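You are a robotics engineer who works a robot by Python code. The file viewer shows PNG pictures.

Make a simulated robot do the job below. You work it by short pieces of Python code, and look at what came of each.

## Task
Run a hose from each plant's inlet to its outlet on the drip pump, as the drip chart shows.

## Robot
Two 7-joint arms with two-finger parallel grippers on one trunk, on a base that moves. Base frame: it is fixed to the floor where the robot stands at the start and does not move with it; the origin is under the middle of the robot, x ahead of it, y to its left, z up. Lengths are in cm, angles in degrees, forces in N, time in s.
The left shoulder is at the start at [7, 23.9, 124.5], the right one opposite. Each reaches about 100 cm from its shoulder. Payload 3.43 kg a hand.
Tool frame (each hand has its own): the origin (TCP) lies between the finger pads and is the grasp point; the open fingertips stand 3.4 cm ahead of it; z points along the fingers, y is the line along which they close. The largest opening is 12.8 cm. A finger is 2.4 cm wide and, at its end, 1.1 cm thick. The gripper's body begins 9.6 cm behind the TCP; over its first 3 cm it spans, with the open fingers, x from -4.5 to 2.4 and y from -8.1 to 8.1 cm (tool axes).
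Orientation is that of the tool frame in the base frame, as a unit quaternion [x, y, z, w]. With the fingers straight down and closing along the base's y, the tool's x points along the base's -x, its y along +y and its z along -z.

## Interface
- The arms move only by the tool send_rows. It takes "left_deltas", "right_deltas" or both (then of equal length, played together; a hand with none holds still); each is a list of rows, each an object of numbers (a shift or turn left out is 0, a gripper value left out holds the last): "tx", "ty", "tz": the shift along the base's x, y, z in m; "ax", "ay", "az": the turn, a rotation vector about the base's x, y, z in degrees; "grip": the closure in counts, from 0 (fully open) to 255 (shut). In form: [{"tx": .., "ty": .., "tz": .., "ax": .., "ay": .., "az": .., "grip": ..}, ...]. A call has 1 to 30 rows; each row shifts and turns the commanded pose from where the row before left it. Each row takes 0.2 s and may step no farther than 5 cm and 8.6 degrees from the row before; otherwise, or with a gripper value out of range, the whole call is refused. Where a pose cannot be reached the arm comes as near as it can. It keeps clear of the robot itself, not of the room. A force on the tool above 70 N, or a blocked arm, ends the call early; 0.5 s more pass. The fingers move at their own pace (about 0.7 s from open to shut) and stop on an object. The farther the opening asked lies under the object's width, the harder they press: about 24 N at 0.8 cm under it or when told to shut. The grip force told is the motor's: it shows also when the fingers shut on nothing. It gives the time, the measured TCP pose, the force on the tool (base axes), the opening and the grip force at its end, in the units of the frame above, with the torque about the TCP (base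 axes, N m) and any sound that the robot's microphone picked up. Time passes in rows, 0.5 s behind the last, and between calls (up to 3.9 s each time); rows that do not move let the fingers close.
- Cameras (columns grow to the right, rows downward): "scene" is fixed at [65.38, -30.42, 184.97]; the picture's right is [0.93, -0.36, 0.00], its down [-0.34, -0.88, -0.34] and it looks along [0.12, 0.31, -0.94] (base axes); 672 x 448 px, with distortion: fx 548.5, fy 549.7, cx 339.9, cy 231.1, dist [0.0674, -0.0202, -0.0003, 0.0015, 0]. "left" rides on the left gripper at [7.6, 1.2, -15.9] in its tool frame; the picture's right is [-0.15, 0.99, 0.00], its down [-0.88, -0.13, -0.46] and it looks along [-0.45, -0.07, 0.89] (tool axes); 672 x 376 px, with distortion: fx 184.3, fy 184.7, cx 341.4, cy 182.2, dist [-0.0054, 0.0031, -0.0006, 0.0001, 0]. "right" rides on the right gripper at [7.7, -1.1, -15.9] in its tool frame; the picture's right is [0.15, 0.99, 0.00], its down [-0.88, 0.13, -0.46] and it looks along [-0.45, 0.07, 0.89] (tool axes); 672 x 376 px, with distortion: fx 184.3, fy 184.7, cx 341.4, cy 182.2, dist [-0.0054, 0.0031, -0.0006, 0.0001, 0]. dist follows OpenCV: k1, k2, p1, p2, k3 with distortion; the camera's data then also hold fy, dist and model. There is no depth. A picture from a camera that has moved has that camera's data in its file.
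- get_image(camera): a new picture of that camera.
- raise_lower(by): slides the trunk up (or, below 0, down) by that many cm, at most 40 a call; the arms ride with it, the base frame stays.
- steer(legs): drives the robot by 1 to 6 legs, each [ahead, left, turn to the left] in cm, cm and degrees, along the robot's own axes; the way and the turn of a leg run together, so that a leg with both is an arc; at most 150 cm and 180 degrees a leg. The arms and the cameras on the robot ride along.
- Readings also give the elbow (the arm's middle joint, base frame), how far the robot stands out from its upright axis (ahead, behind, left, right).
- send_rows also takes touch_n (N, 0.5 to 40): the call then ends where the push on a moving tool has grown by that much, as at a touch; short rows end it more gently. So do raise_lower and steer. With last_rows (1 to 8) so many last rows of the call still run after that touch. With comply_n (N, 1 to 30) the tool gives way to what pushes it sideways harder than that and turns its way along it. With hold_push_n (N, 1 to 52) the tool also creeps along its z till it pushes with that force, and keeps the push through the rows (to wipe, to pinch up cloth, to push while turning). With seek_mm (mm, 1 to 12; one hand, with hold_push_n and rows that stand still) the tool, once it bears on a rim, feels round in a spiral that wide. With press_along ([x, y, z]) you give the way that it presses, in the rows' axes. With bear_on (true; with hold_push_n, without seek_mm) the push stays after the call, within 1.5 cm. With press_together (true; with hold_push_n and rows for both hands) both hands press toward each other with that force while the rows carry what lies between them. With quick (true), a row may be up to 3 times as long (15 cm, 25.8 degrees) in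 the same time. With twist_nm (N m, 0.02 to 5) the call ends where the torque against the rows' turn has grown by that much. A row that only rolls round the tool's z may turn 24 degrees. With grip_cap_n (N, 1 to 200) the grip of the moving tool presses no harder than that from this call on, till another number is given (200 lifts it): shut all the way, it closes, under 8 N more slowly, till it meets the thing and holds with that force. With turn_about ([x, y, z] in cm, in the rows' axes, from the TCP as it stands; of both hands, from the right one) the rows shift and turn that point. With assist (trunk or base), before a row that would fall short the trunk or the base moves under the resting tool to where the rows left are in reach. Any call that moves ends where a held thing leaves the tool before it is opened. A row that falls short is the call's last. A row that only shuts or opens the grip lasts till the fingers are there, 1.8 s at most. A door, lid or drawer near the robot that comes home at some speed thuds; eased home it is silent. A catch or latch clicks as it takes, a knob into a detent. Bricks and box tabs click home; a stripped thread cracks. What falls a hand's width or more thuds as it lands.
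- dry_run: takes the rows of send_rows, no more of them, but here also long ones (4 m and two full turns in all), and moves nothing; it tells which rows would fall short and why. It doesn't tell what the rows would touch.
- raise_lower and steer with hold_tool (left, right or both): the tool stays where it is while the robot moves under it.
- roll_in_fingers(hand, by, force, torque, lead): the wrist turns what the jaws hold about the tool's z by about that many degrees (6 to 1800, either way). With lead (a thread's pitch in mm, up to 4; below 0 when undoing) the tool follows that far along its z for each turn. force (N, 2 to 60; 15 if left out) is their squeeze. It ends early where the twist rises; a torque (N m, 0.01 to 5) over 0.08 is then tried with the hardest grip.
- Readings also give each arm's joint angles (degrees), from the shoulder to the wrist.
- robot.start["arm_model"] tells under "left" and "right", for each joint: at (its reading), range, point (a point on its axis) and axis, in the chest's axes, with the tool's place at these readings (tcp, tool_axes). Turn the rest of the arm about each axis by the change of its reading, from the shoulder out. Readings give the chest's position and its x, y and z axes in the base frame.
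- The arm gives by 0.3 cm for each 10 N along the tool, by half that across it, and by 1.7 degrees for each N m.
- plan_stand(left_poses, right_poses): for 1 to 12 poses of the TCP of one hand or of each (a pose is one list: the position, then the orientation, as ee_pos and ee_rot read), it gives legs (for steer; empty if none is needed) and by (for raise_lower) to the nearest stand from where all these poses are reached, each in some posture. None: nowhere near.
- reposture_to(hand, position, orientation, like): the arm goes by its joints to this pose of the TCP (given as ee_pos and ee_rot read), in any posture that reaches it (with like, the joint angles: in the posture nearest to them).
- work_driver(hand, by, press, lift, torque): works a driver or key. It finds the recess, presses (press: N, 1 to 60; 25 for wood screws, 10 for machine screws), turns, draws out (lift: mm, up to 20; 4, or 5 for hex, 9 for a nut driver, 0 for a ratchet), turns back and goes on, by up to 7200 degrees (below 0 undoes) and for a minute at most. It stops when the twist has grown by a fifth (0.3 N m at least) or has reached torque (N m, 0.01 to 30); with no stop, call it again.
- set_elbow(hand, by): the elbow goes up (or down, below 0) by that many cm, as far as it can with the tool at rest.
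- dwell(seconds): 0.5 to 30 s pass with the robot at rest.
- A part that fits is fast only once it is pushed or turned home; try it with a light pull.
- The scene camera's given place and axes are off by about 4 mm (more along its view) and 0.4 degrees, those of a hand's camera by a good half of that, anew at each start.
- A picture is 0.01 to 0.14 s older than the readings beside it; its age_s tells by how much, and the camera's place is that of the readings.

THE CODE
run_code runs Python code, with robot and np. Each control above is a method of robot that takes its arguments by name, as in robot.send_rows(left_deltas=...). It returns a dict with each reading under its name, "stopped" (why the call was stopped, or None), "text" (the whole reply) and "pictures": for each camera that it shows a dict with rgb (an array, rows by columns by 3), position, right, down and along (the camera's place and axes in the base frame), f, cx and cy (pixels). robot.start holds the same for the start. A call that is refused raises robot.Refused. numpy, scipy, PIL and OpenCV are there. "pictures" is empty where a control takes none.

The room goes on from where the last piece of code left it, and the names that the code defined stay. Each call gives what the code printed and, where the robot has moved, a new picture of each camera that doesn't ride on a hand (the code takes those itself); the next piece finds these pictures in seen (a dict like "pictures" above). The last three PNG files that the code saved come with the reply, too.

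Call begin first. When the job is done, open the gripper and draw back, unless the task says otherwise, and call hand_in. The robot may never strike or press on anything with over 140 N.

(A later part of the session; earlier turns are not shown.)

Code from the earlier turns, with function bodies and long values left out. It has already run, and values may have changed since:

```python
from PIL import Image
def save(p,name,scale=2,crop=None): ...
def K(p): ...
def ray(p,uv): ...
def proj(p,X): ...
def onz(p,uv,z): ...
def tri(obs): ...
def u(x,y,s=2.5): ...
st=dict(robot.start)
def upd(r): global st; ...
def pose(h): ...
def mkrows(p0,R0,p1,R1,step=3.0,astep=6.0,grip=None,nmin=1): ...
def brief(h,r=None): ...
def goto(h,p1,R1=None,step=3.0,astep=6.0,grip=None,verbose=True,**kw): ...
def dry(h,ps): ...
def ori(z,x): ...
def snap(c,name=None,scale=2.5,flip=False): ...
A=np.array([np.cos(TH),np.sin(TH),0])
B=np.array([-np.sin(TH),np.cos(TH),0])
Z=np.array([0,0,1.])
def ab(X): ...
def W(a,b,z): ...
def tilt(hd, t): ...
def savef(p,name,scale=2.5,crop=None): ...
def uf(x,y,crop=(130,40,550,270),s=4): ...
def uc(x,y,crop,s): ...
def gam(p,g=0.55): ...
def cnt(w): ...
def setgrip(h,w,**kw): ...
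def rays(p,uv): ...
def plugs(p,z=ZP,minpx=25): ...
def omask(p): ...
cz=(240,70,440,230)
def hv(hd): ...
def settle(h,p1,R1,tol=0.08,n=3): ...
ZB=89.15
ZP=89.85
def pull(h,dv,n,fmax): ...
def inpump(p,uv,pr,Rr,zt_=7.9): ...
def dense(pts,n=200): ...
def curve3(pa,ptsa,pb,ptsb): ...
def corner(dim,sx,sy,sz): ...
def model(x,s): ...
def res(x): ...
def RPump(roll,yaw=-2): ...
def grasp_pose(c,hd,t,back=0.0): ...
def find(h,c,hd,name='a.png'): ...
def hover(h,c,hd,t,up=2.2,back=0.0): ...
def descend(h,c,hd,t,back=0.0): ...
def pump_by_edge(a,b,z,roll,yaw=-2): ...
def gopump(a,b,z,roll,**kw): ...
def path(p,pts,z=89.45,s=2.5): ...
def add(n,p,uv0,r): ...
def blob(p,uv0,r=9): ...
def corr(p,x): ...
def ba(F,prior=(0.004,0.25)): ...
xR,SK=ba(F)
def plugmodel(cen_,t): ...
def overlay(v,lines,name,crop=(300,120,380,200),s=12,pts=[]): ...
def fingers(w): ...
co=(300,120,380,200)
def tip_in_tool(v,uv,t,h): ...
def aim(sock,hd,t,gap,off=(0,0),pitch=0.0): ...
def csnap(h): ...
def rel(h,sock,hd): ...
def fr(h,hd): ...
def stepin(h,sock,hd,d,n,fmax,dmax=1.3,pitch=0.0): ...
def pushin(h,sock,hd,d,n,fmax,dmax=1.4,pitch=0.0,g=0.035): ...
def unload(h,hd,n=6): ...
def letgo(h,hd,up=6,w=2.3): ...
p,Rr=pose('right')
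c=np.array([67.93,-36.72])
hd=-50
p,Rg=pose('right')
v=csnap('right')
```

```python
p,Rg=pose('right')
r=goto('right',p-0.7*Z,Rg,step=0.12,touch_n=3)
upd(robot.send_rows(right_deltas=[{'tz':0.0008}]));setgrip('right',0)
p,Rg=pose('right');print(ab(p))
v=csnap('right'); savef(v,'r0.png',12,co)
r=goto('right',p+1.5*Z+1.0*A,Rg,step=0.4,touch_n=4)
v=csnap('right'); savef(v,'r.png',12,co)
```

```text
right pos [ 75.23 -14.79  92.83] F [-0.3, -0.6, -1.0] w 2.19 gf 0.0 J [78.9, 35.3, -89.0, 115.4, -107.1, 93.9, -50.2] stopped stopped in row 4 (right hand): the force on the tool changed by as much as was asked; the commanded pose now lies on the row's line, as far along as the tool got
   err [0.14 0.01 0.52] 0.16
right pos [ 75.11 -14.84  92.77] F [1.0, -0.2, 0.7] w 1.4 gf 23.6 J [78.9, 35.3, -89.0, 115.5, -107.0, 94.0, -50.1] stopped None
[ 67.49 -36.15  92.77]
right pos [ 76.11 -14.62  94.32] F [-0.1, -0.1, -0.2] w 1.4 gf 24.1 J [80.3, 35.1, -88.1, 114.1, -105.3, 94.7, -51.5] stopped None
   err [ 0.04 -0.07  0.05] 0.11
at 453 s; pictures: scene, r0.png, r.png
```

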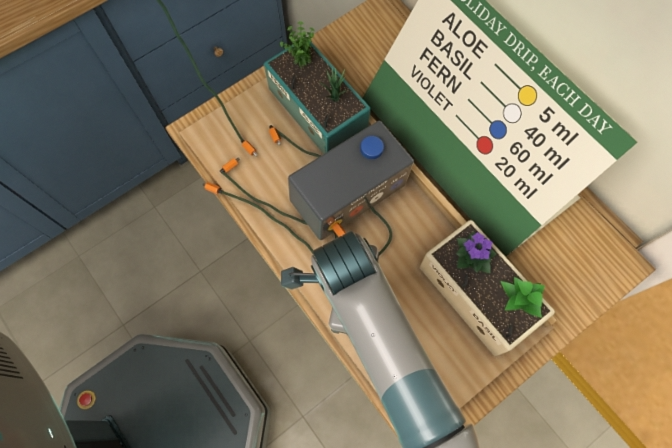

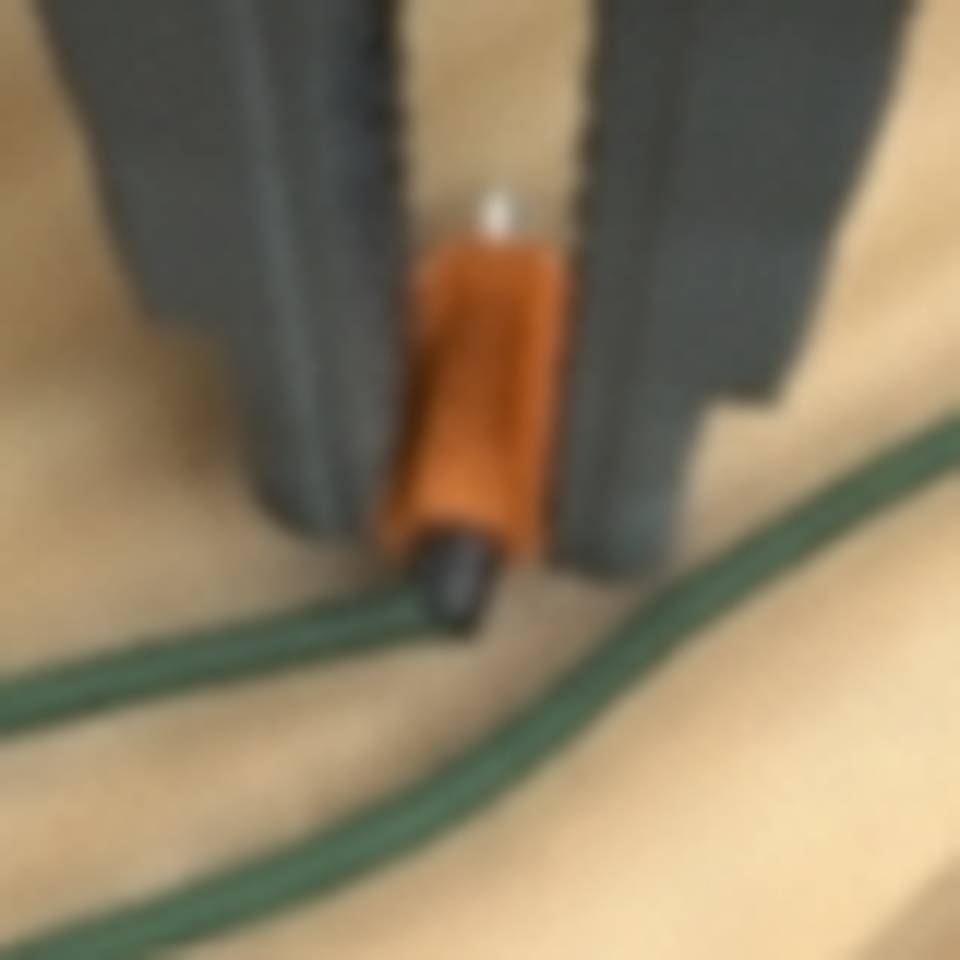

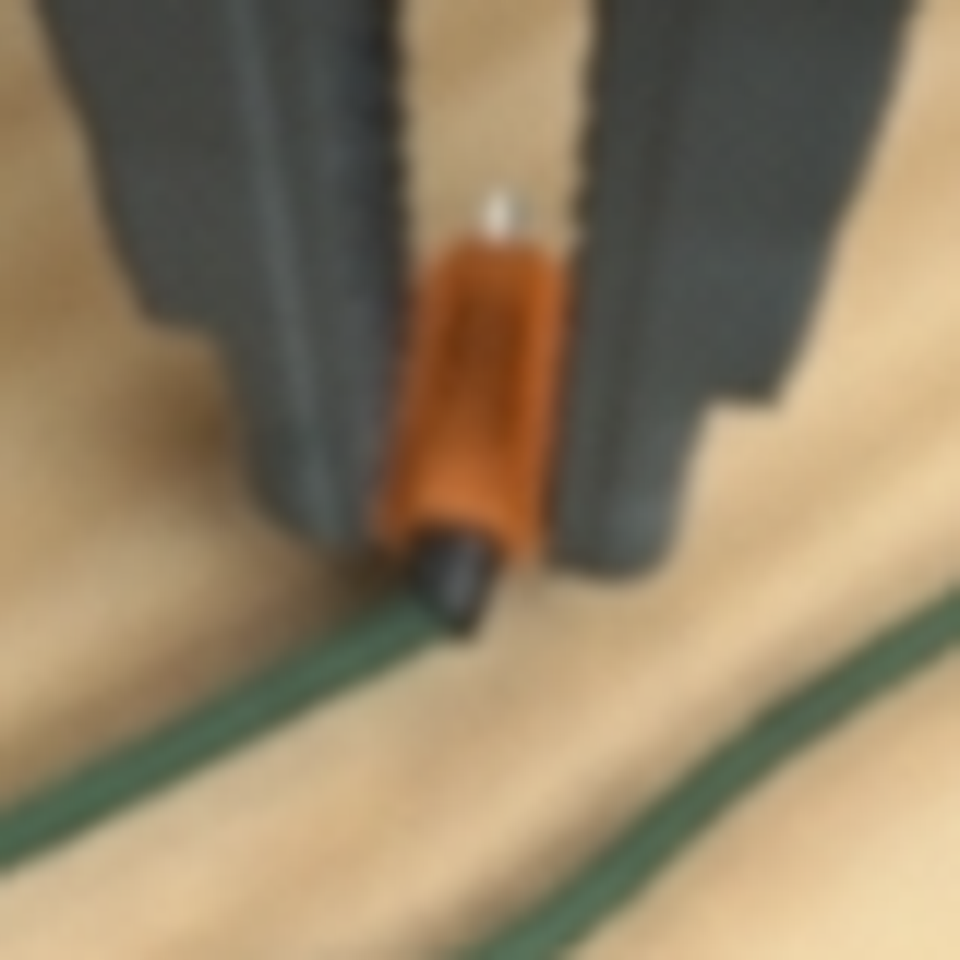

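```python
TIP=tip_in_tool(v,uf(499,190,co,12),8,2.9);print(TIP)
def jt(h):
    p,Rr=pose(h);ax=np.array([-np.cos(np.radians(8)),0,np.sin(np.radians(8))]);return ab(p+Rr.apply(TIP-4.7*ax))
print(jt('right'))
r=goto('right',W(73.2,-37.6,93.8),tilt(-88,8),step=0.6,astep=4,touch_n=4)
print(jt('right'))
pull('right',-0.3*B,8,6)
print(jt('right'))
v=csnap('right'); savef(v,'r.png')
s=snap('scene');Image.fromarray(s['rgb']).crop((200,120,480,340)).resize((1400,1100),Image.LANCZOS).save('s.png')
```

```text
[-2.62  0.17  3.3 ]
[ 67.59 -34.85  91.42]
right pos [ 81.   -14.41  93.86] F [-1.0, -0.2, -0.4] w 1.4 gf 24.4 J [78.9, 32.1, -85.1, 101.1, -103.2, 98.1, -24.4] stopped None
   err [0.01 0.15 0.06] 0.41
[ 73.37 -35.82  90.95]
[ 73.24 -37.74  93.88] R [0.2, -0.8, 0.3] [0.01, -0.01, 0.02] 1.4 L [0.8, -0.5, -0.8] 1.38 None
[ 73.3  -38.07  93.8 ] R [0.1, -0.2, -0.4] [0.01, -0.01, 0.01] 1.4 L [-0.6, -0.7, 0.2] 1.38 None
[ 73.39 -38.42  93.75] R [0.0, 0.1, 0.0] [0.02, -0.01, -0.01] 1.4 L [0.4, 1.0, 0.4] 1.38 None
[ 73.31 -38.69  93.76] R [-0.8, 1.8, -1.0] [0.11, 0.03, -0.02] 1.4 L [0.3, -0.4, -1.1] 1.38 None
[ 73.29 -39.04  93.86] R [-1.5, 5.4, -0.9] [0.19, 0.04, -0.01] 1.4 L [0.0, 0.6, -0.7] 1.38 None
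[ 73.13 -38.96  93.82] R [-2.1, 8.4, -0.6] [0.27, 0.05, -0.01] 1.4 L [-0.4, 0.1, -0.6] 1.38 None
[ 73.25 -37.29  90.93]
at 461 s; pictures: scene, r.png, s.png
```

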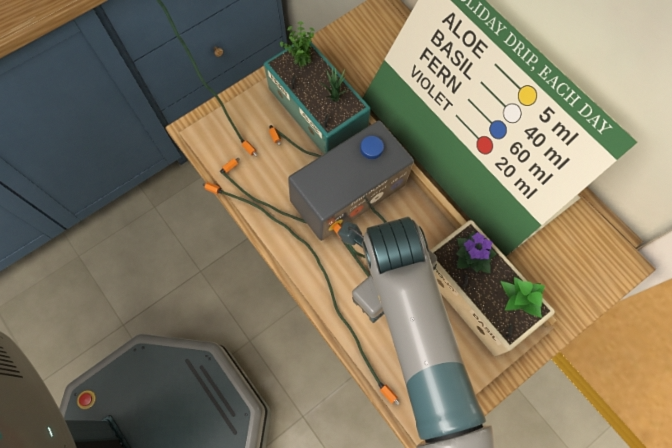

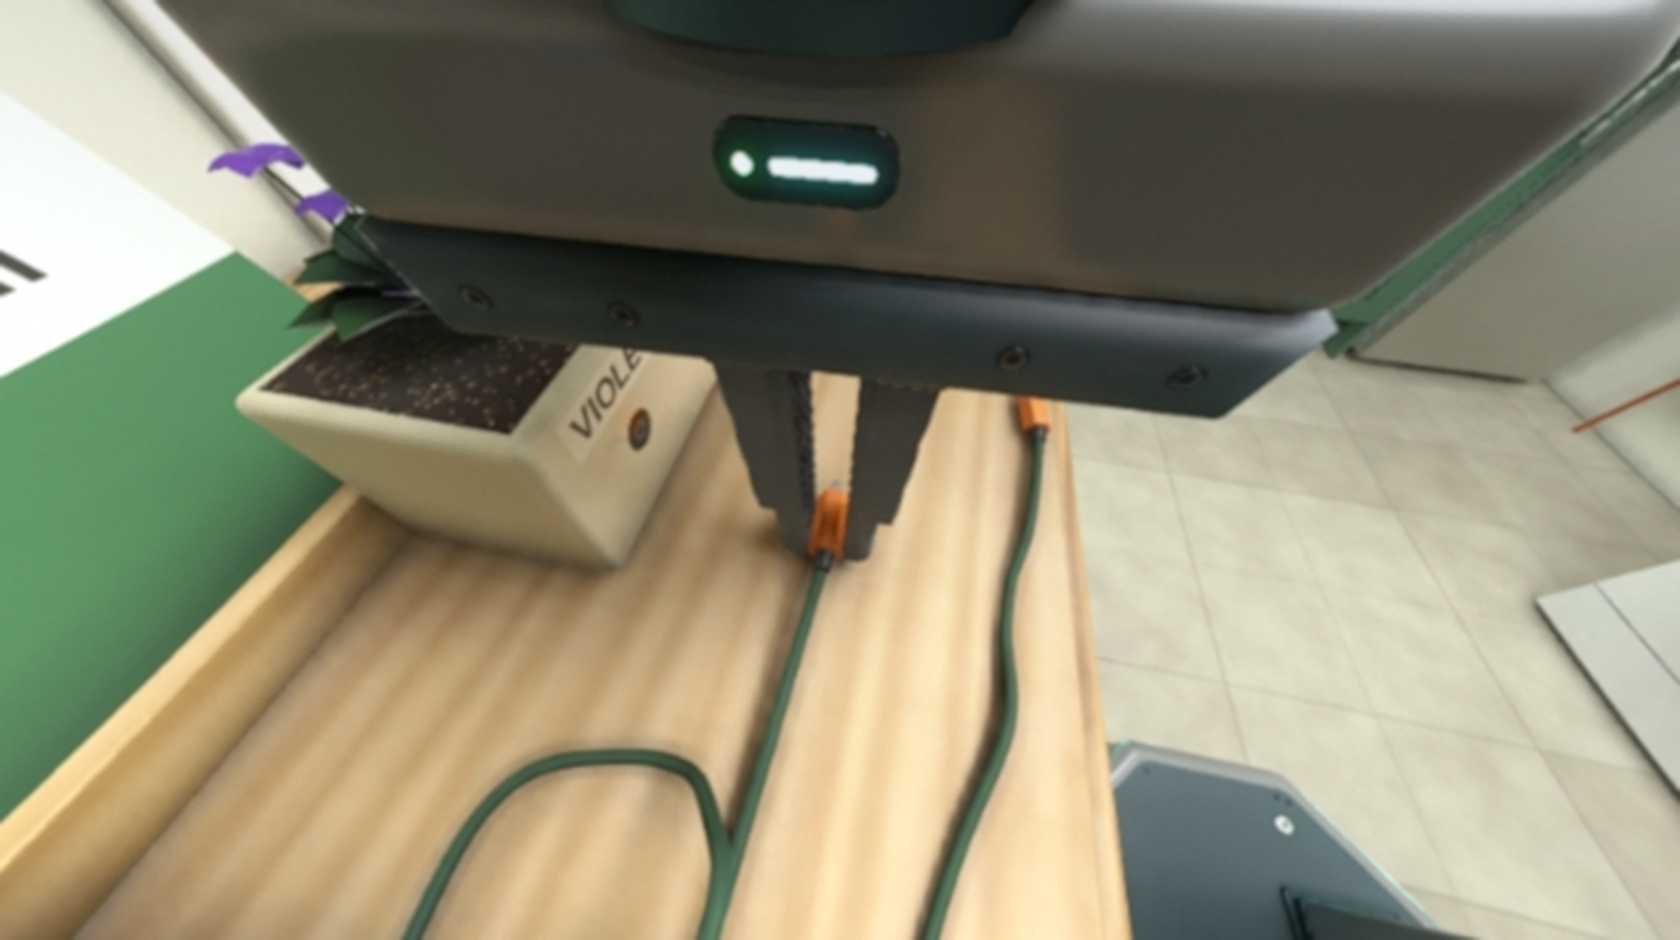

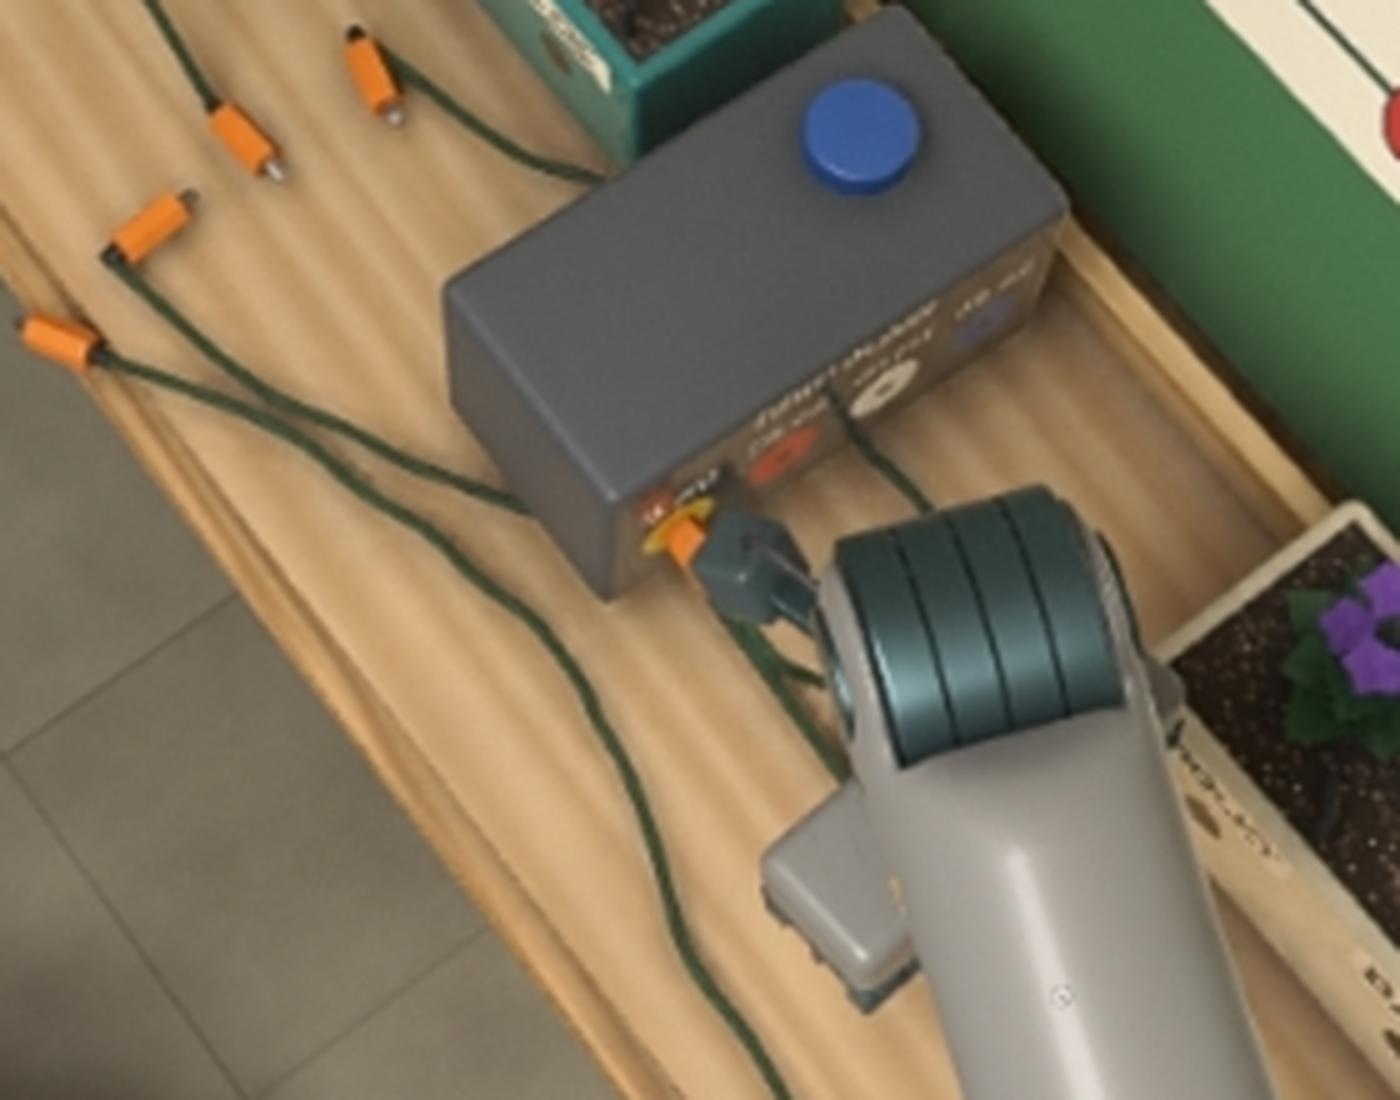

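```python
s0=s
for i in range(10):
    pull('right',-0.2*B,1,12)
    if np.linalg.norm(st['right_force'])>12: break
print(jt('right'))
v=csnap('right'); savef(v,'r.png',12,co)
s=snap('scene');Image.fromarray(s['rgb']).crop((200,120,480,340)).resize((1400,1100),Image.LANCZOS).save('s.png')
```

```text
[ 73.19 -39.31  93.72] R [-1.8, 9.9, -0.4] [0.3, 0.1, 0.01] 1.4 L [0.4, 0.0, 0.7] 1.38 None
[ 73.08 -39.36  93.88] R [-2.5, 10.5, -1.1] [0.3, 0.07, -0.02] 1.4 L [-0.4, 0.4, -0.4] 1.38 None
[ 73.13 -39.4   93.87] R [-2.3, 11.4, -1.2] [0.34, 0.09, -0.01] 1.4 L [0.0, 0.1, -1.0] 1.38 None
[ 73.17 -40.    93.93] R [-2.1, 10.1, -0.2] [0.29, 0.07, 0.02] 1.4 L [-0.6, -0.5, -0.1] 1.38 None
[ 73.14 -39.87  93.87] R [-2.3, 11.0, -1.1] [0.25, 0.12, 0.0] 1.4 L [-0.3, -0.3, -0.4] 1.38 None
[ 73.1  -40.09  93.84] R [-3.1, 12.9, -1.1] [0.37, 0.07, 0.0] 1.4 L [0.3, -0.5, -0.1] 1.38 None
[ 73.21 -38.4   90.96]
at 465 s; pictures: scene, r.png, s.png
```

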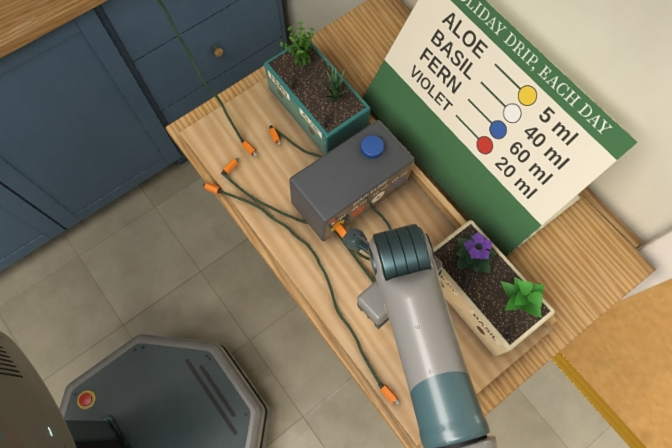

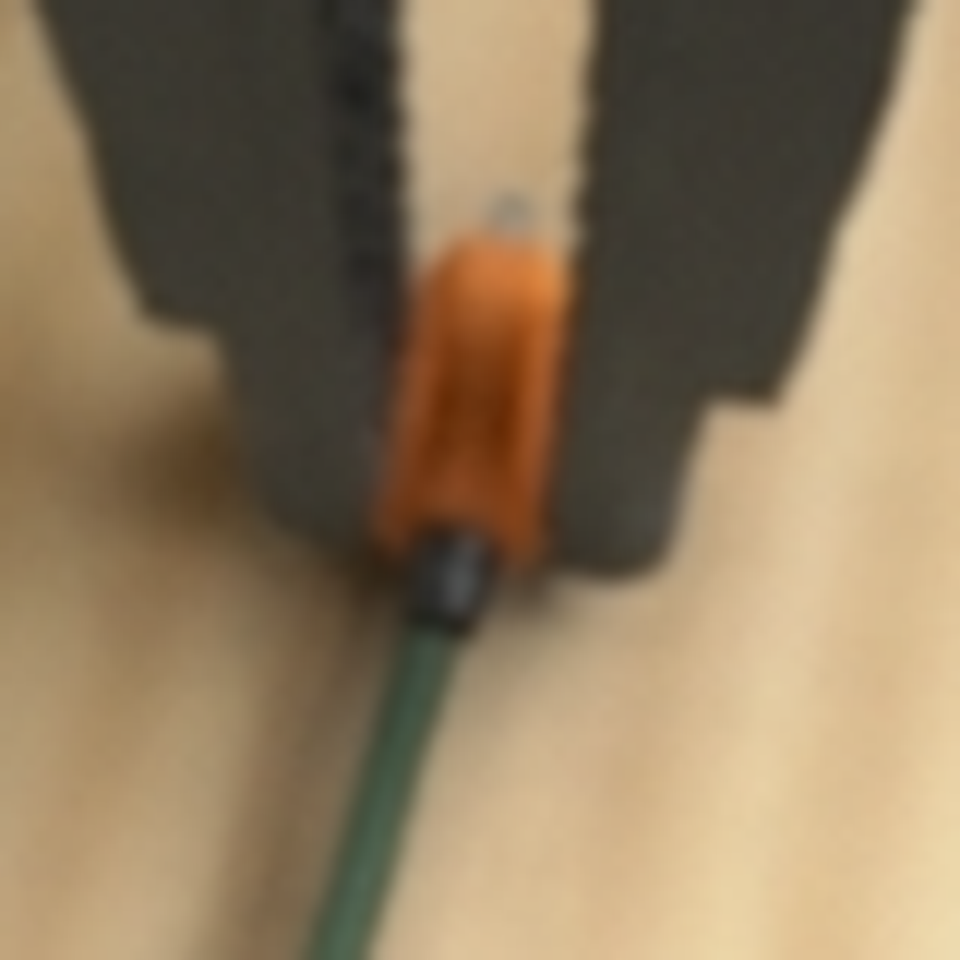

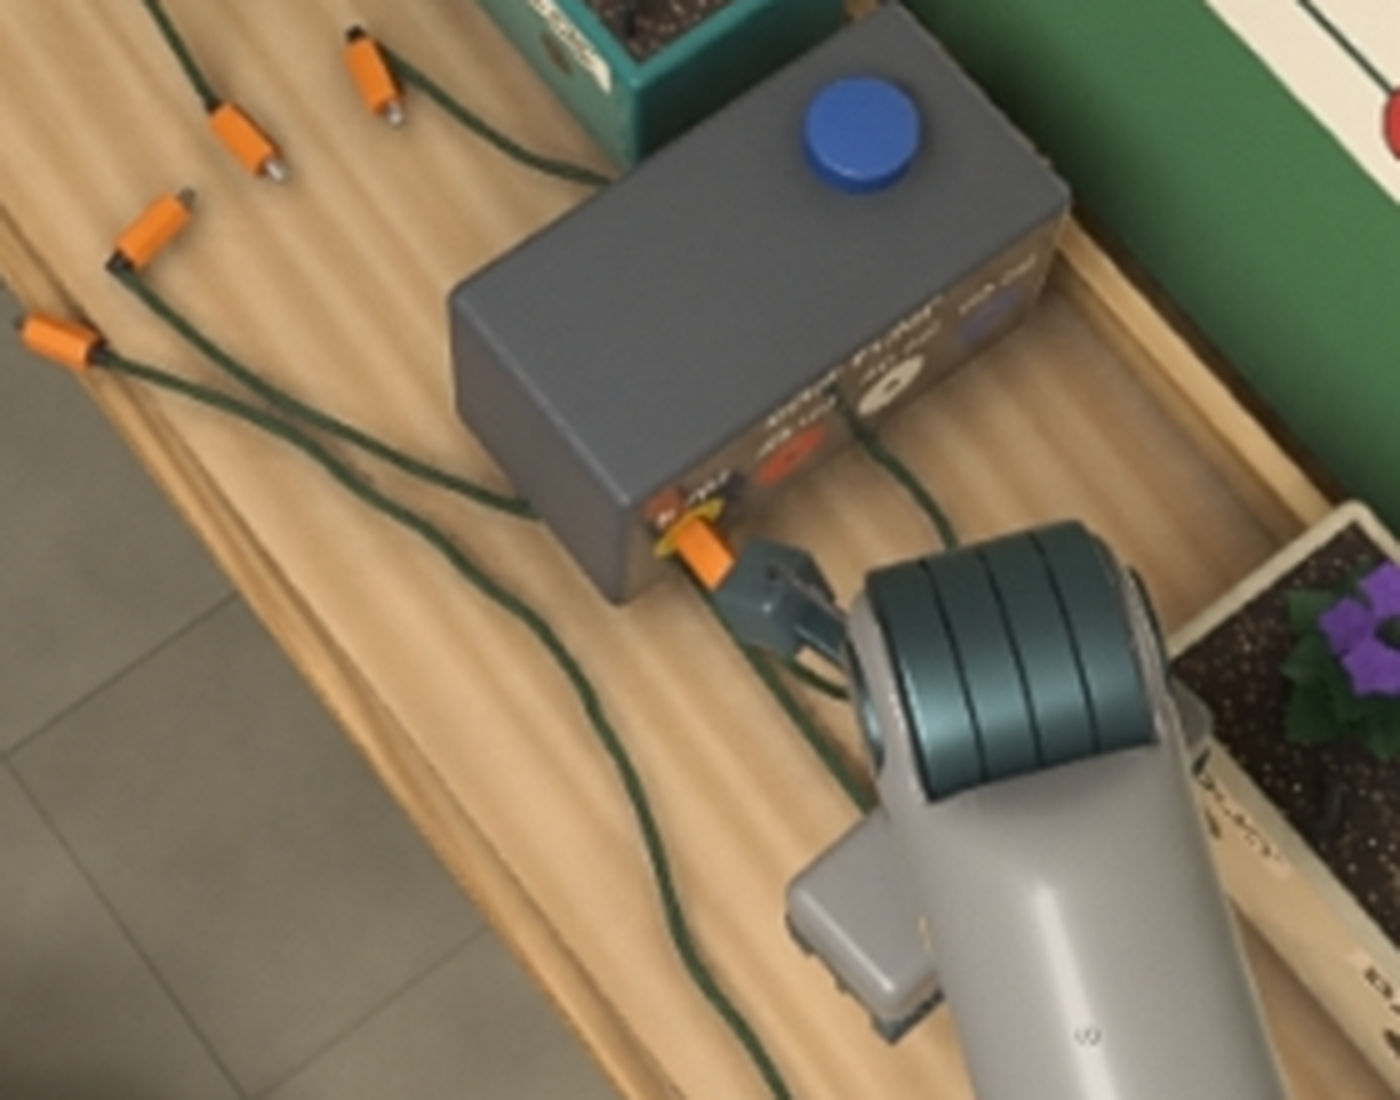

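```python
for i in range(14):
    pull('right',-0.2*B,1,14.5)
    if np.linalg.norm(st['right_force'])>14.5: break
print(jt('right'))
v=csnap('right'); savef(v,'r.png',12,co)
s=snap('scene');Image.fromarray(s['rgb']).crop((200,120,480,340)).resize((1400,1100),Image.LANCZOS).save('s.png')
```

```text
[ 73.19 -40.22  93.83] R [-3.3, 11.6, -1.4] [0.38, 0.04, 0.03] 1.4 L [0.4, -0.1, -1.3] 1.38 None
[ 73.22 -40.52  93.8 ] R [-3.6, 11.4, -0.5] [0.33, 0.02, -0.01] 1.4 L [0.2, 0.0, 0.6] 1.38 None
[ 73.1  -40.72  93.81] R [-4.0, 11.1, -1.1] [0.31, 0.09, 0.01] 1.4 L [-0.3, 0.0, 0.2] 1.38 None
[ 73.25 -41.06  93.86] R [-2.7, 8.1, -0.8] [0.23, 0.07, -0.03] 1.4 L [0.2, 0.8, 0.2] 1.38 None
[ 73.24 -41.11  93.89] R [-3.4, 9.9, -1.0] [0.28, 0.11, -0.01] 1.4 L [0.1, 0.2, -0.2] 1.38 None
[ 73.14 -41.34  93.88] R [-3.0, 9.8, -1.2] [0.3, 0.06, -0.01] 1.4 L [0.4, -0.2, -0.4] 1.38 None
[ 73.19 -41.45  93.83] R [-1.9, 9.6, -0.9] [0.28, 0.07, -0.01] 1.4 L [0.8, 0.0, 0.3] 1.38 None
[ 73.18 -41.82  93.82] R [-3.0, 10.2, -0.2] [0.29, 0.07, -0.02] 1.4 L [0.2, 0.2, 1.0] 1.38 None
[ 73.12 -41.98  94.02] R [-3.0, 10.0, -0.8] [0.28, 0.06, 0.03] 1.4 L [0.1, 1.3, -0.2] 1.38 None
[ 73.2  -42.11  93.73] R [-2.0, 9.4, -1.4] [0.24, 0.05, 0.0] 1.4 L [0.2, 0.0, -0.5] 1.38 None
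[ 73.08 -42.47  93.89] R [-2.8, 7.5, -0.5] [0.22, 0.08, 0.0] 1.4 L [-1.0, 0.3, 0.4] 1.38 None
[ 73.06 -42.59  93.85] R [-2.1, 8.4, -1.2] [0.22, 0.01, -0.01] 1.4 L [0.4, -0.3, -0.3] 1.38 None
[ 73.24 -42.83  93.98] R [-2.1, 8.3, -0.7] [0.21, 0.06, -0.05] 1.4 L [0.1, 0.5, -0.7] 1.38 None
[ 73.13 -43.06  93.95] R [-1.2, 8.3, -0.2] [0.22, 0.03, 0.02] 1.4 L [-0.6, 0.4, -0.1] 1.38 None
[ 73.24 -41.39  91.06]
at 475 s; pictures: scene, r.png, s.png
```

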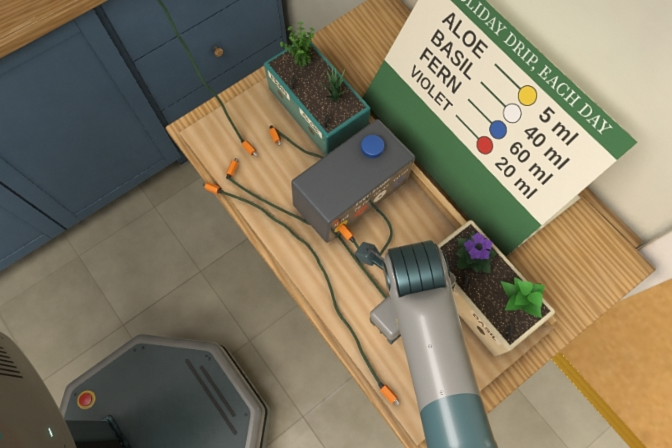

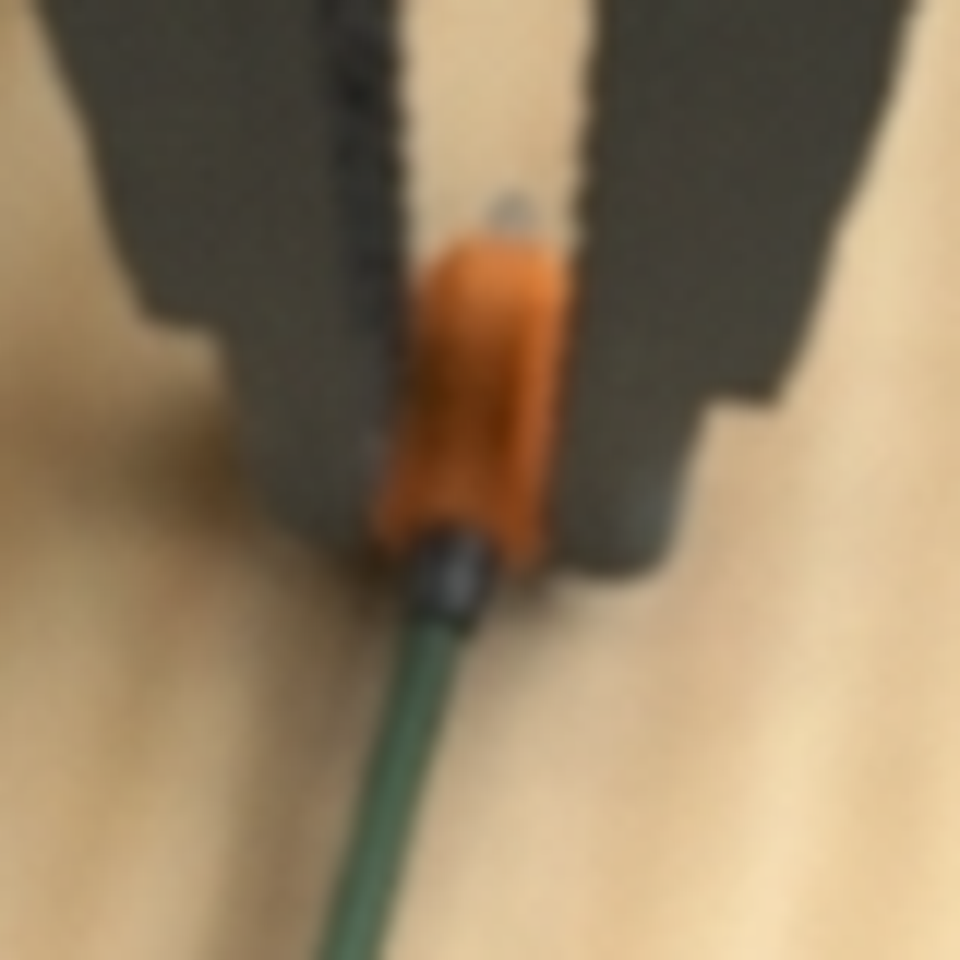

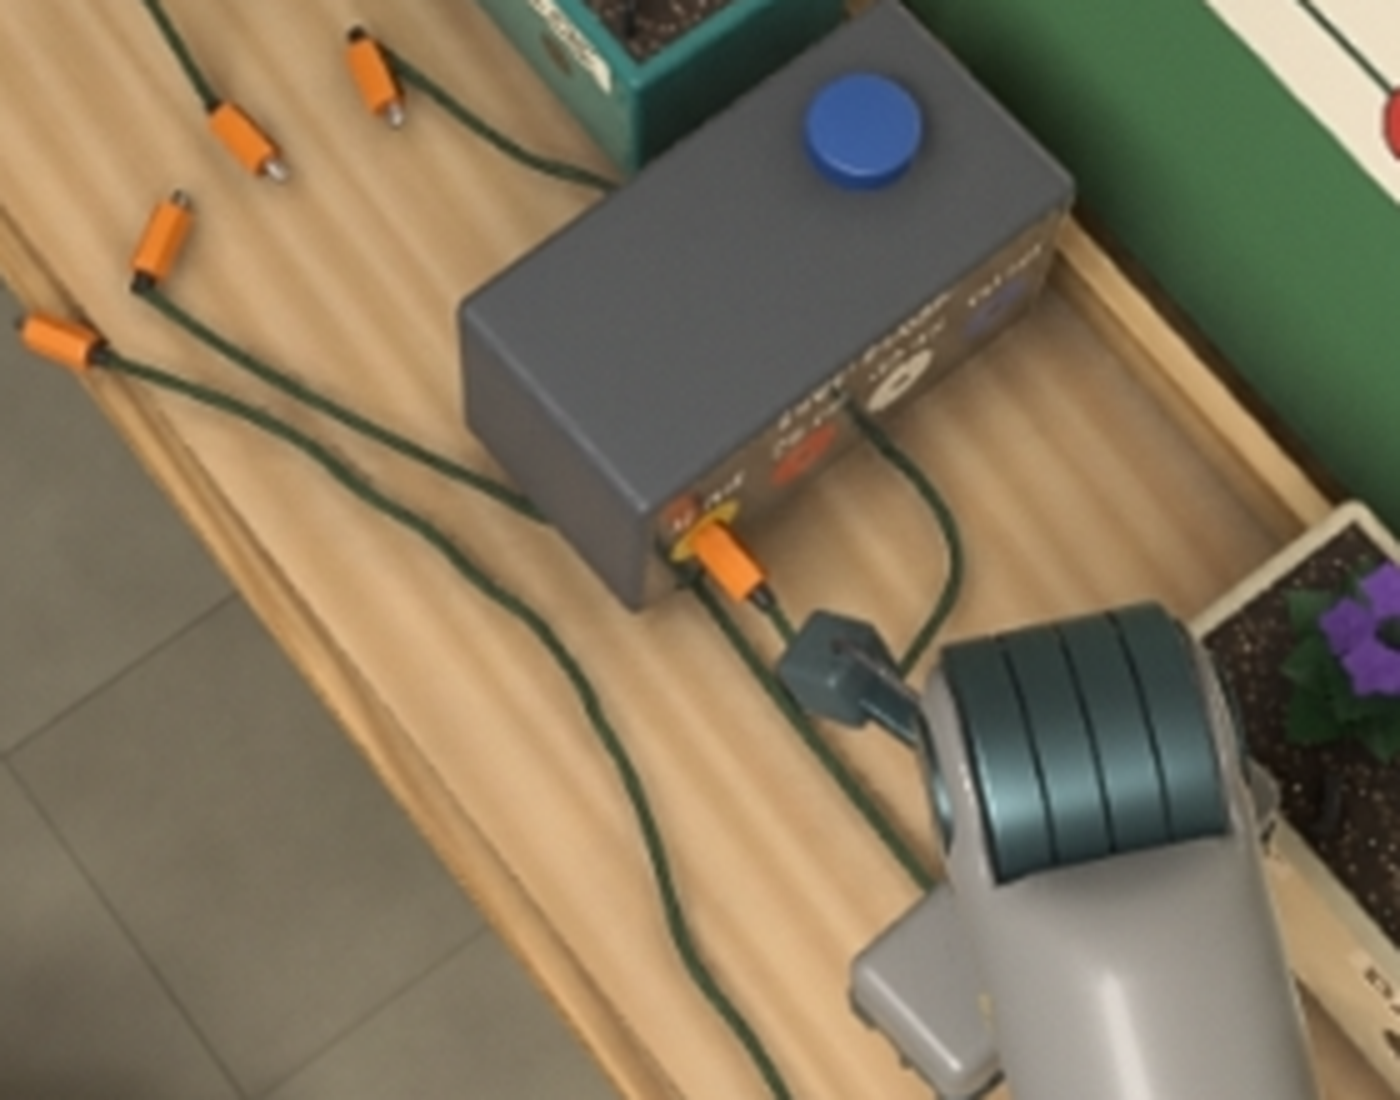

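```python
for i in range(10):
    pull('right',-0.2*B,1,13)
    if np.linalg.norm(st['right_force'])>13: break
print(jt('right'))
v=csnap('right'); savef(v,'r.png',12,co)
s=snap('scene');Image.fromarray(s['rgb']).crop((200,120,480,340)).resize((1400,1100),Image.LANCZOS).save('s.png')
```

```text
[ 73.19 -43.32  93.72] R [-1.7, 6.8, -0.4] [0.18, 0.09, -0.03] 1.4 L [0.2, -0.2, -0.4] 1.38 None
[ 73.17 -43.54  93.83] R [-2.3, 7.3, 0.5] [0.18, 0.06, -0.01] 1.4 L [0.5, 0.6, -0.9] 1.38 None
[ 73.12 -43.91  93.79] R [-0.3, 0.8, 0.3] [0.04, 0.01, -0.03] 1.4 L [-0.2, 0.0, -1.2] 1.38 None
[ 73.29 -44.13  93.87] R [-0.6, 1.7, -0.1] [0.06, 0.02, 0.0] 1.4 L [-0.2, -0.1, 0.4] 1.38 None
[ 73.27 -44.35  93.83] R [-0.5, 2.0, -0.7] [0.09, 0.01, -0.04] 1.4 L [-0.6, -0.6, -0.3] 1.38 None
[ 73.12 -44.55  93.8 ] R [-0.3, 3.0, -1.4] [0.09, 0.03, 0.02] 1.4 L [0.2, 0.2, -0.4] 1.38 None
[ 73.3  -44.6   93.83] R [-1.3, 2.9, -0.6] [0.14, 0.05, -0.02] 1.4 L [0.1, -0.2, -0.1] 1.38 None
[ 73.26 -44.87  93.92] R [-0.9, 3.3, -1.1] [0.09, 0.03, -0.04] 1.4 L [-1.0, -0.1, -0.3] 1.38 None
[ 73.22 -45.13  94.  ] R [-0.8, 3.4, -0.2] [0.07, 0.0, 0.02] 1.4 L [0.3, -0.1, -0.3] 1.38 None
[ 73.31 -45.32  93.93] R [-1.0, 2.1, -0.5] [0.15, 0.05, -0.01] 1.4 L [-0.1, -0.8, -0.9] 1.38 None
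[ 73.43 -43.67  91.03]
at 482 s; pictures: scene, r.png, s.png
```

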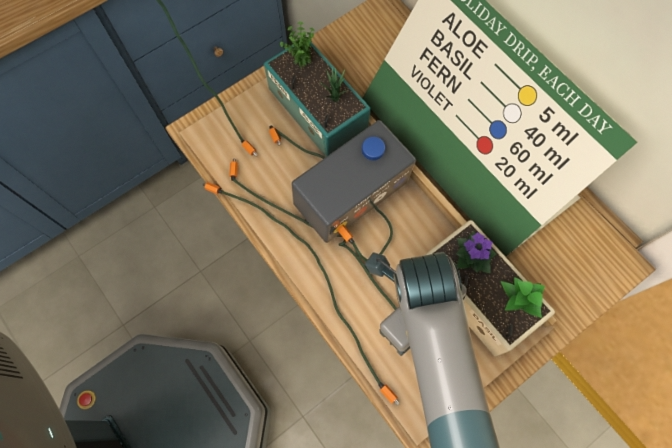

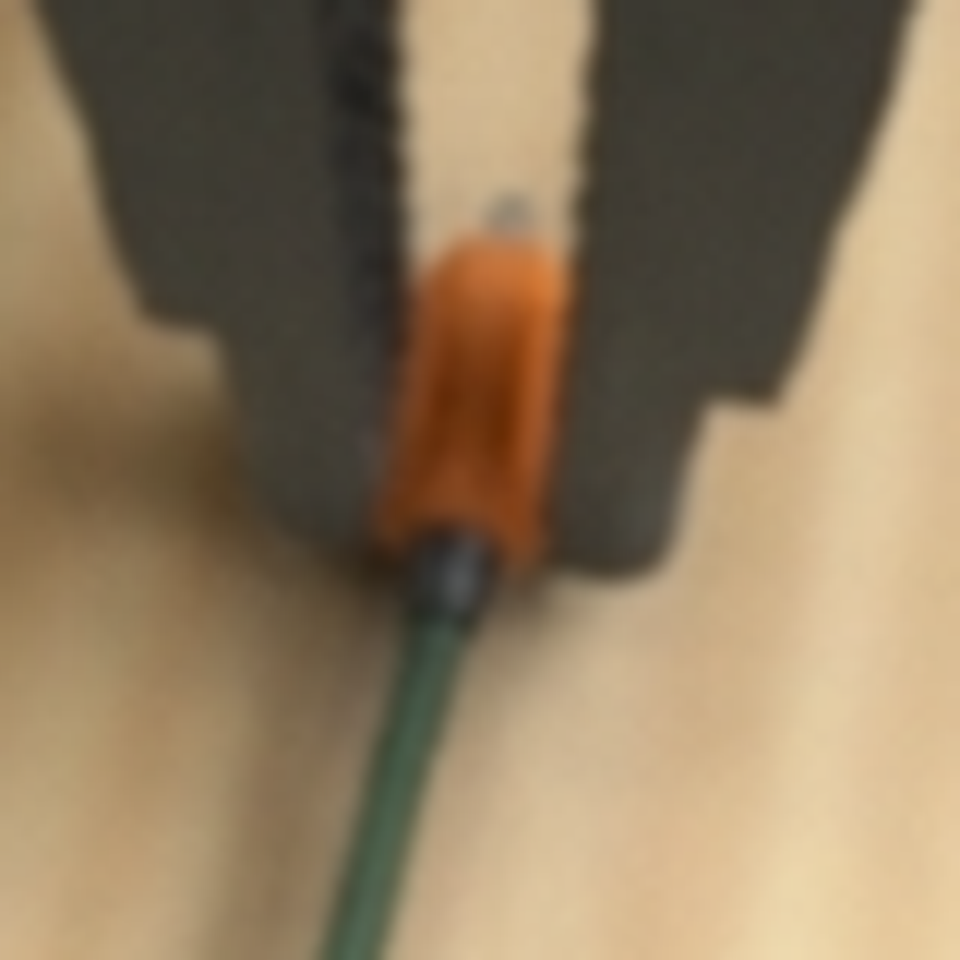

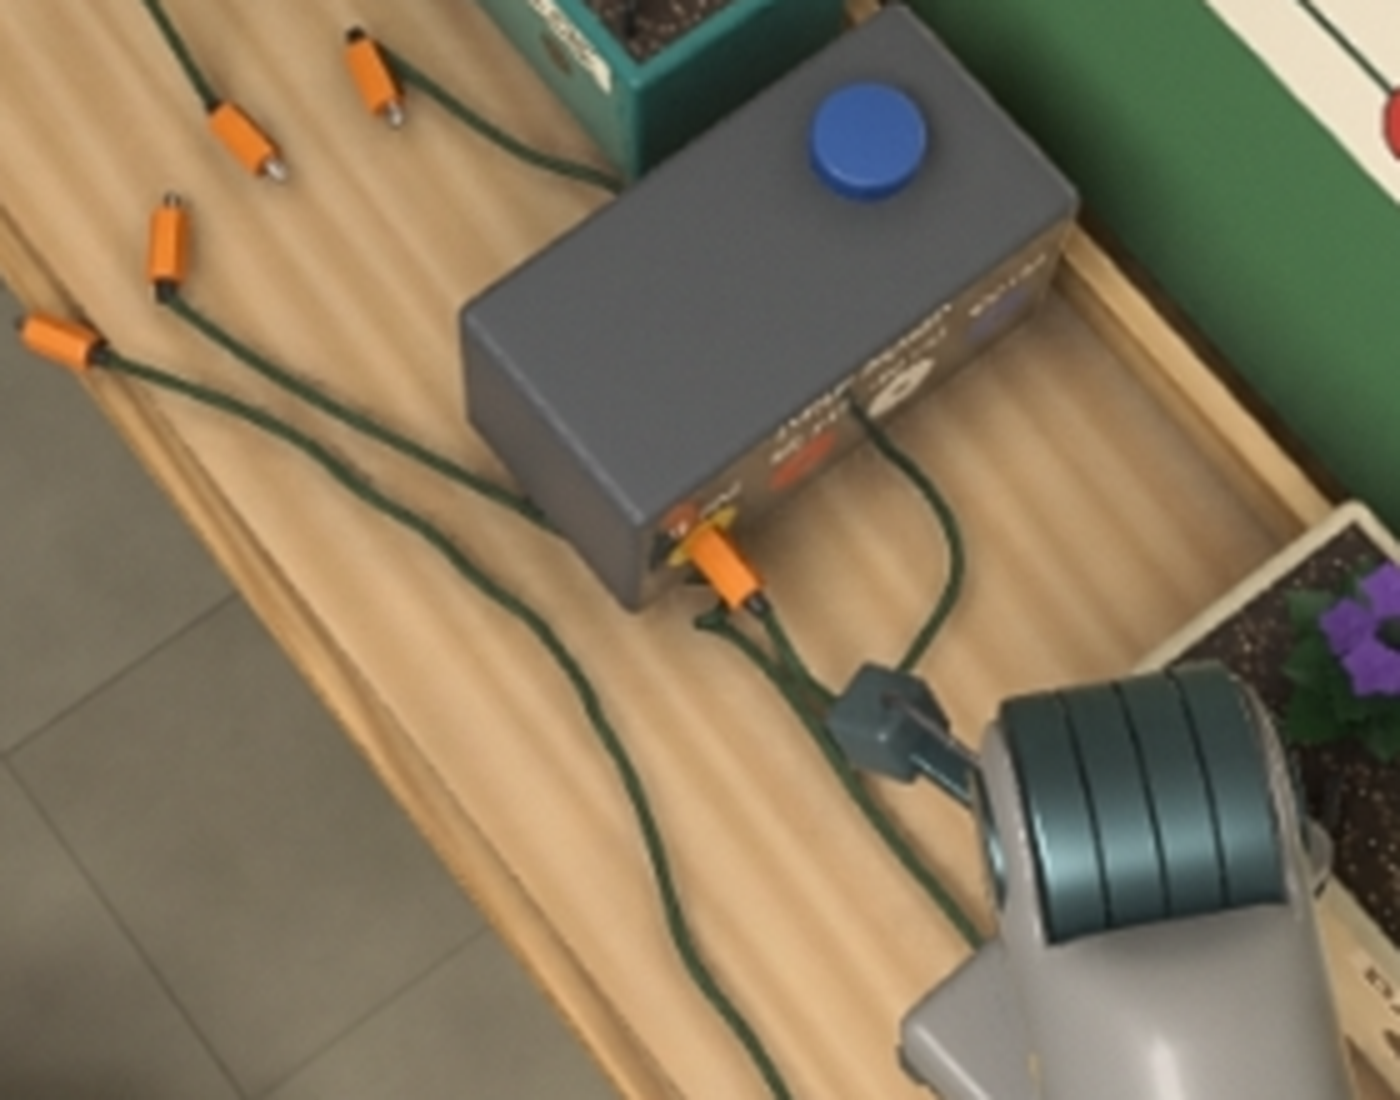

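```python
for i in range(12):
    pull('right',-0.3*B,1,6)
    if np.linalg.norm(st['right_force'])>6: break
print(jt('right'))
s=snap('scene');Image.fromarray(s['rgb']).crop((200,120,480,340)).resize((1400,1100),Image.LANCZOS).save('s.png')
```

```text
[ 73.25 -45.54  93.95] R [-1.0, 3.4, -0.3] [0.09, 0.02, 0.01] 1.4 L [-0.2, 0.0, -0.1] 1.38 None
[ 73.33 -45.8   93.84] R [-1.1, 3.0, 0.2] [0.11, 0.06, -0.02] 1.4 L [-0.1, -1.0, 0.1] 1.38 None
[ 73.38 -46.13  93.97] R [-1.1, 4.1, -0.1] [0.11, 0.05, -0.06] 1.4 L [0.2, -0.1, -0.5] 1.38 None
[ 73.2  -46.42  93.93] R [-1.5, 3.8, -1.4] [0.11, 0.03, -0.04] 1.4 L [0.0, 0.2, -0.5] 1.38 None
[ 73.25 -46.74  94.  ] R [-1.1, 4.3, -0.3] [0.11, 0.02, 0.02] 1.4 L [-0.2, 0.4, -0.6] 1.38 None
[ 73.28 -47.04  93.85] R [-1.6, 4.0, 0.0] [0.09, 0.04, -0.02] 1.4 L [0.5, -0.3, -0.7] 1.38 None
[ 73.28 -47.37  93.89] R [-0.8, 5.4, -1.0] [0.15, 0.01, -0.01] 1.4 L [0.1, 0.7, 0.2] 1.38 None
[ 73.19 -47.57  93.8 ] R [-0.9, 4.6, -0.1] [0.16, 0.05, -0.02] 1.4 L [-0.5, -0.3, -0.9] 1.38 None
[ 73.27 -47.88  93.73] R [-1.1, 4.5, -0.8] [0.16, 0.02, -0.02] 1.4 L [-0.4, -0.1, -0.2] 1.38 None
[ 73.2  -48.2   93.92] R [-2.2, 5.8, -0.1] [0.12, 0.03, 0.0] 1.4 L [-0.6, 0.1, -0.4] 1.38 None
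[ 73.31 -46.54  91.02]
at 490 s; pictures: scene, s.png
```

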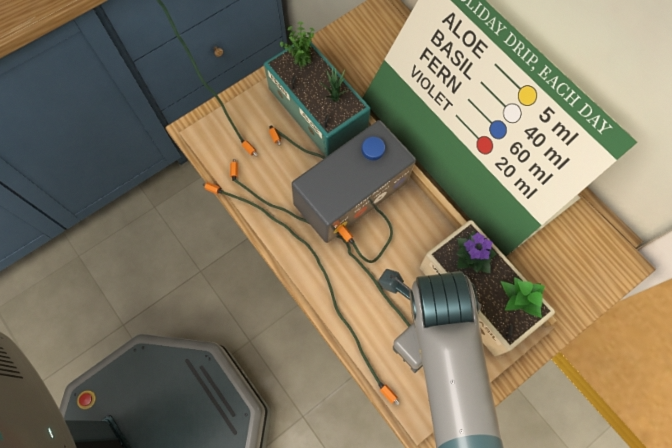

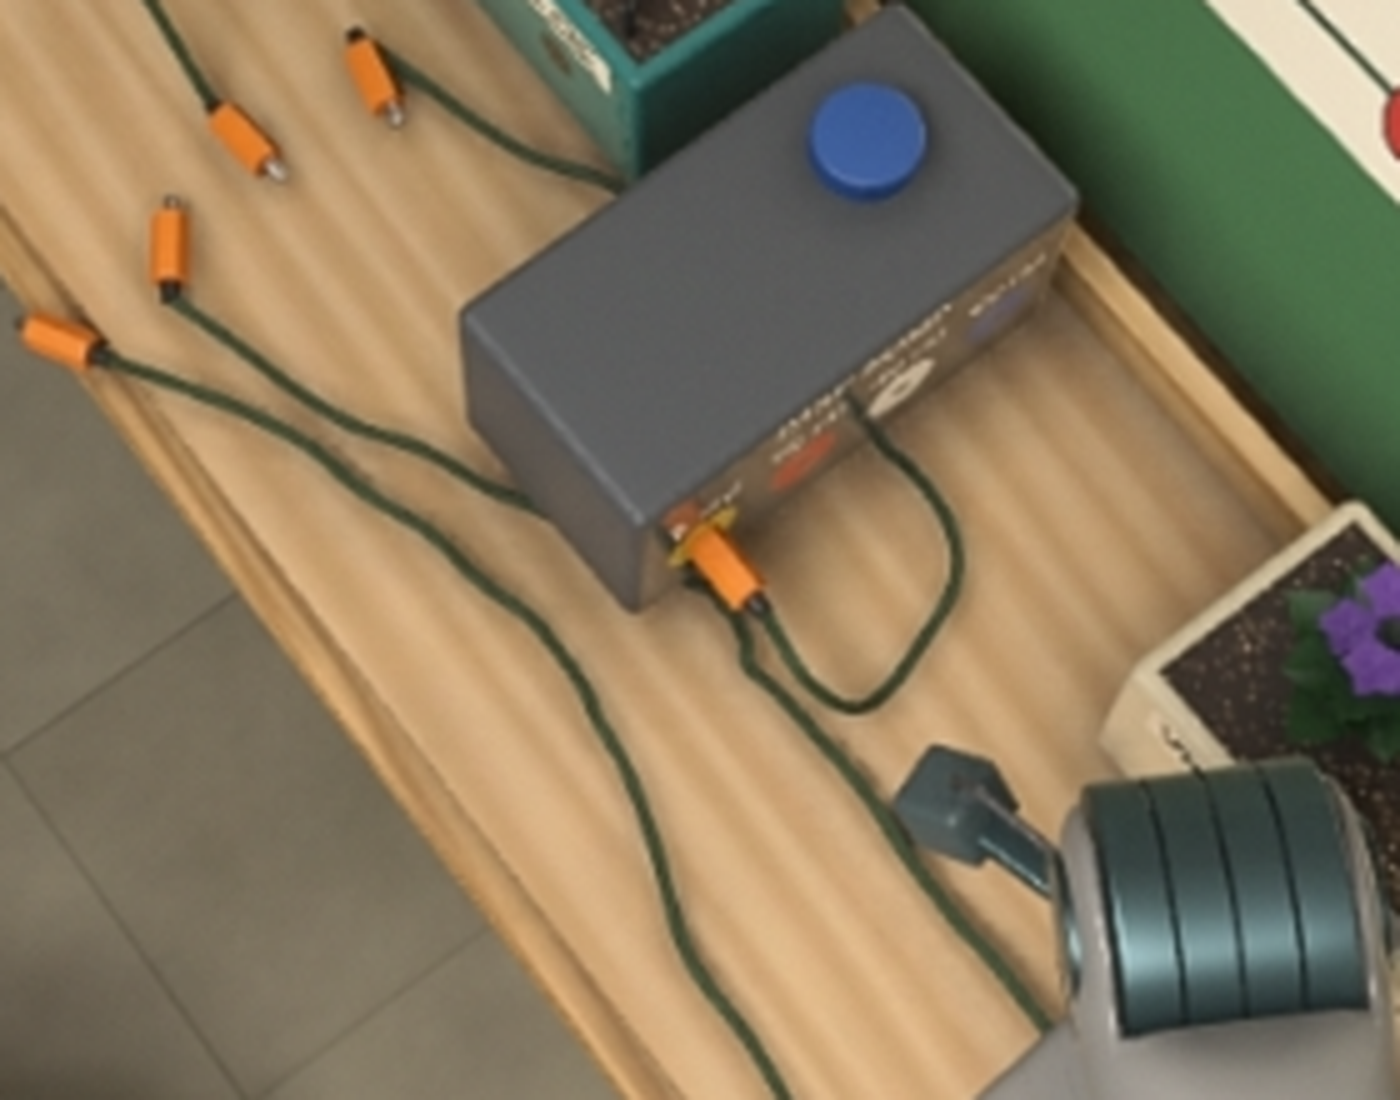

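```python
print({k:ab(x) for k,x in SK.items()})
r=goto('right',W(73.2,-43,95.5),tilt(-70,8),step=0.8,astep=4,verbose=False)
key=[k for k in SK if k.lower().startswith('vio')][0];S=SK[key];hd=-0.5
p,Rg=aim(S,hd,8,2.0)
print(ab(p))
r=goto('right',p,Rg,step=0.8,astep=5,touch_n=4)
settle('right',p,Rg)
v=csnap('right')
TIP=tip_in_tool(v,uf(506,192,co,12),8,2.9);print(TIP)
axT=np.array([-np.cos(np.radians(8)),0,np.sin(np.radians(8))])
overlay(v,[[TIP-4*axT,TIP+3*axT]],'r.png',(300,130,380,220),12,pts=[S])
savef(v,'r2.png');print(rel('right',S,hd))
```

```text
{'violet': array([ 81.69, -41.14,  93.42]), 'basil': array([ 81.48, -51.03,  93.55]), 'yellow': array([ 74.08, -22.26,  94.59]), 'red': array([ 78.45, -22.59,  94.48]), 'white': array([ 83.12, -22.56,  94.13]), 'blue': array([ 87.74, -22.62,  93.76])}
[ 76.39 -41.26  96.32]
right pos [ 85.08 -17.12  96.12] F [-0.4, 0.0, -0.9] w 1.4 gf 24.2 J [82.5, 40.4, -87.6, 103.2, -103.6, 85.4, -116.5] stopped None
   err [-0.03  0.   -0.2 ] 0.43
settled [ 76.57 -41.34  96.3 ] err [ 0.2  -0.03 -0.02] 0.32
[-2.36  0.22  3.26]
[-2.09 -0.02 -0.03]
at 498 s; pictures: scene, r.png, r2.png
```

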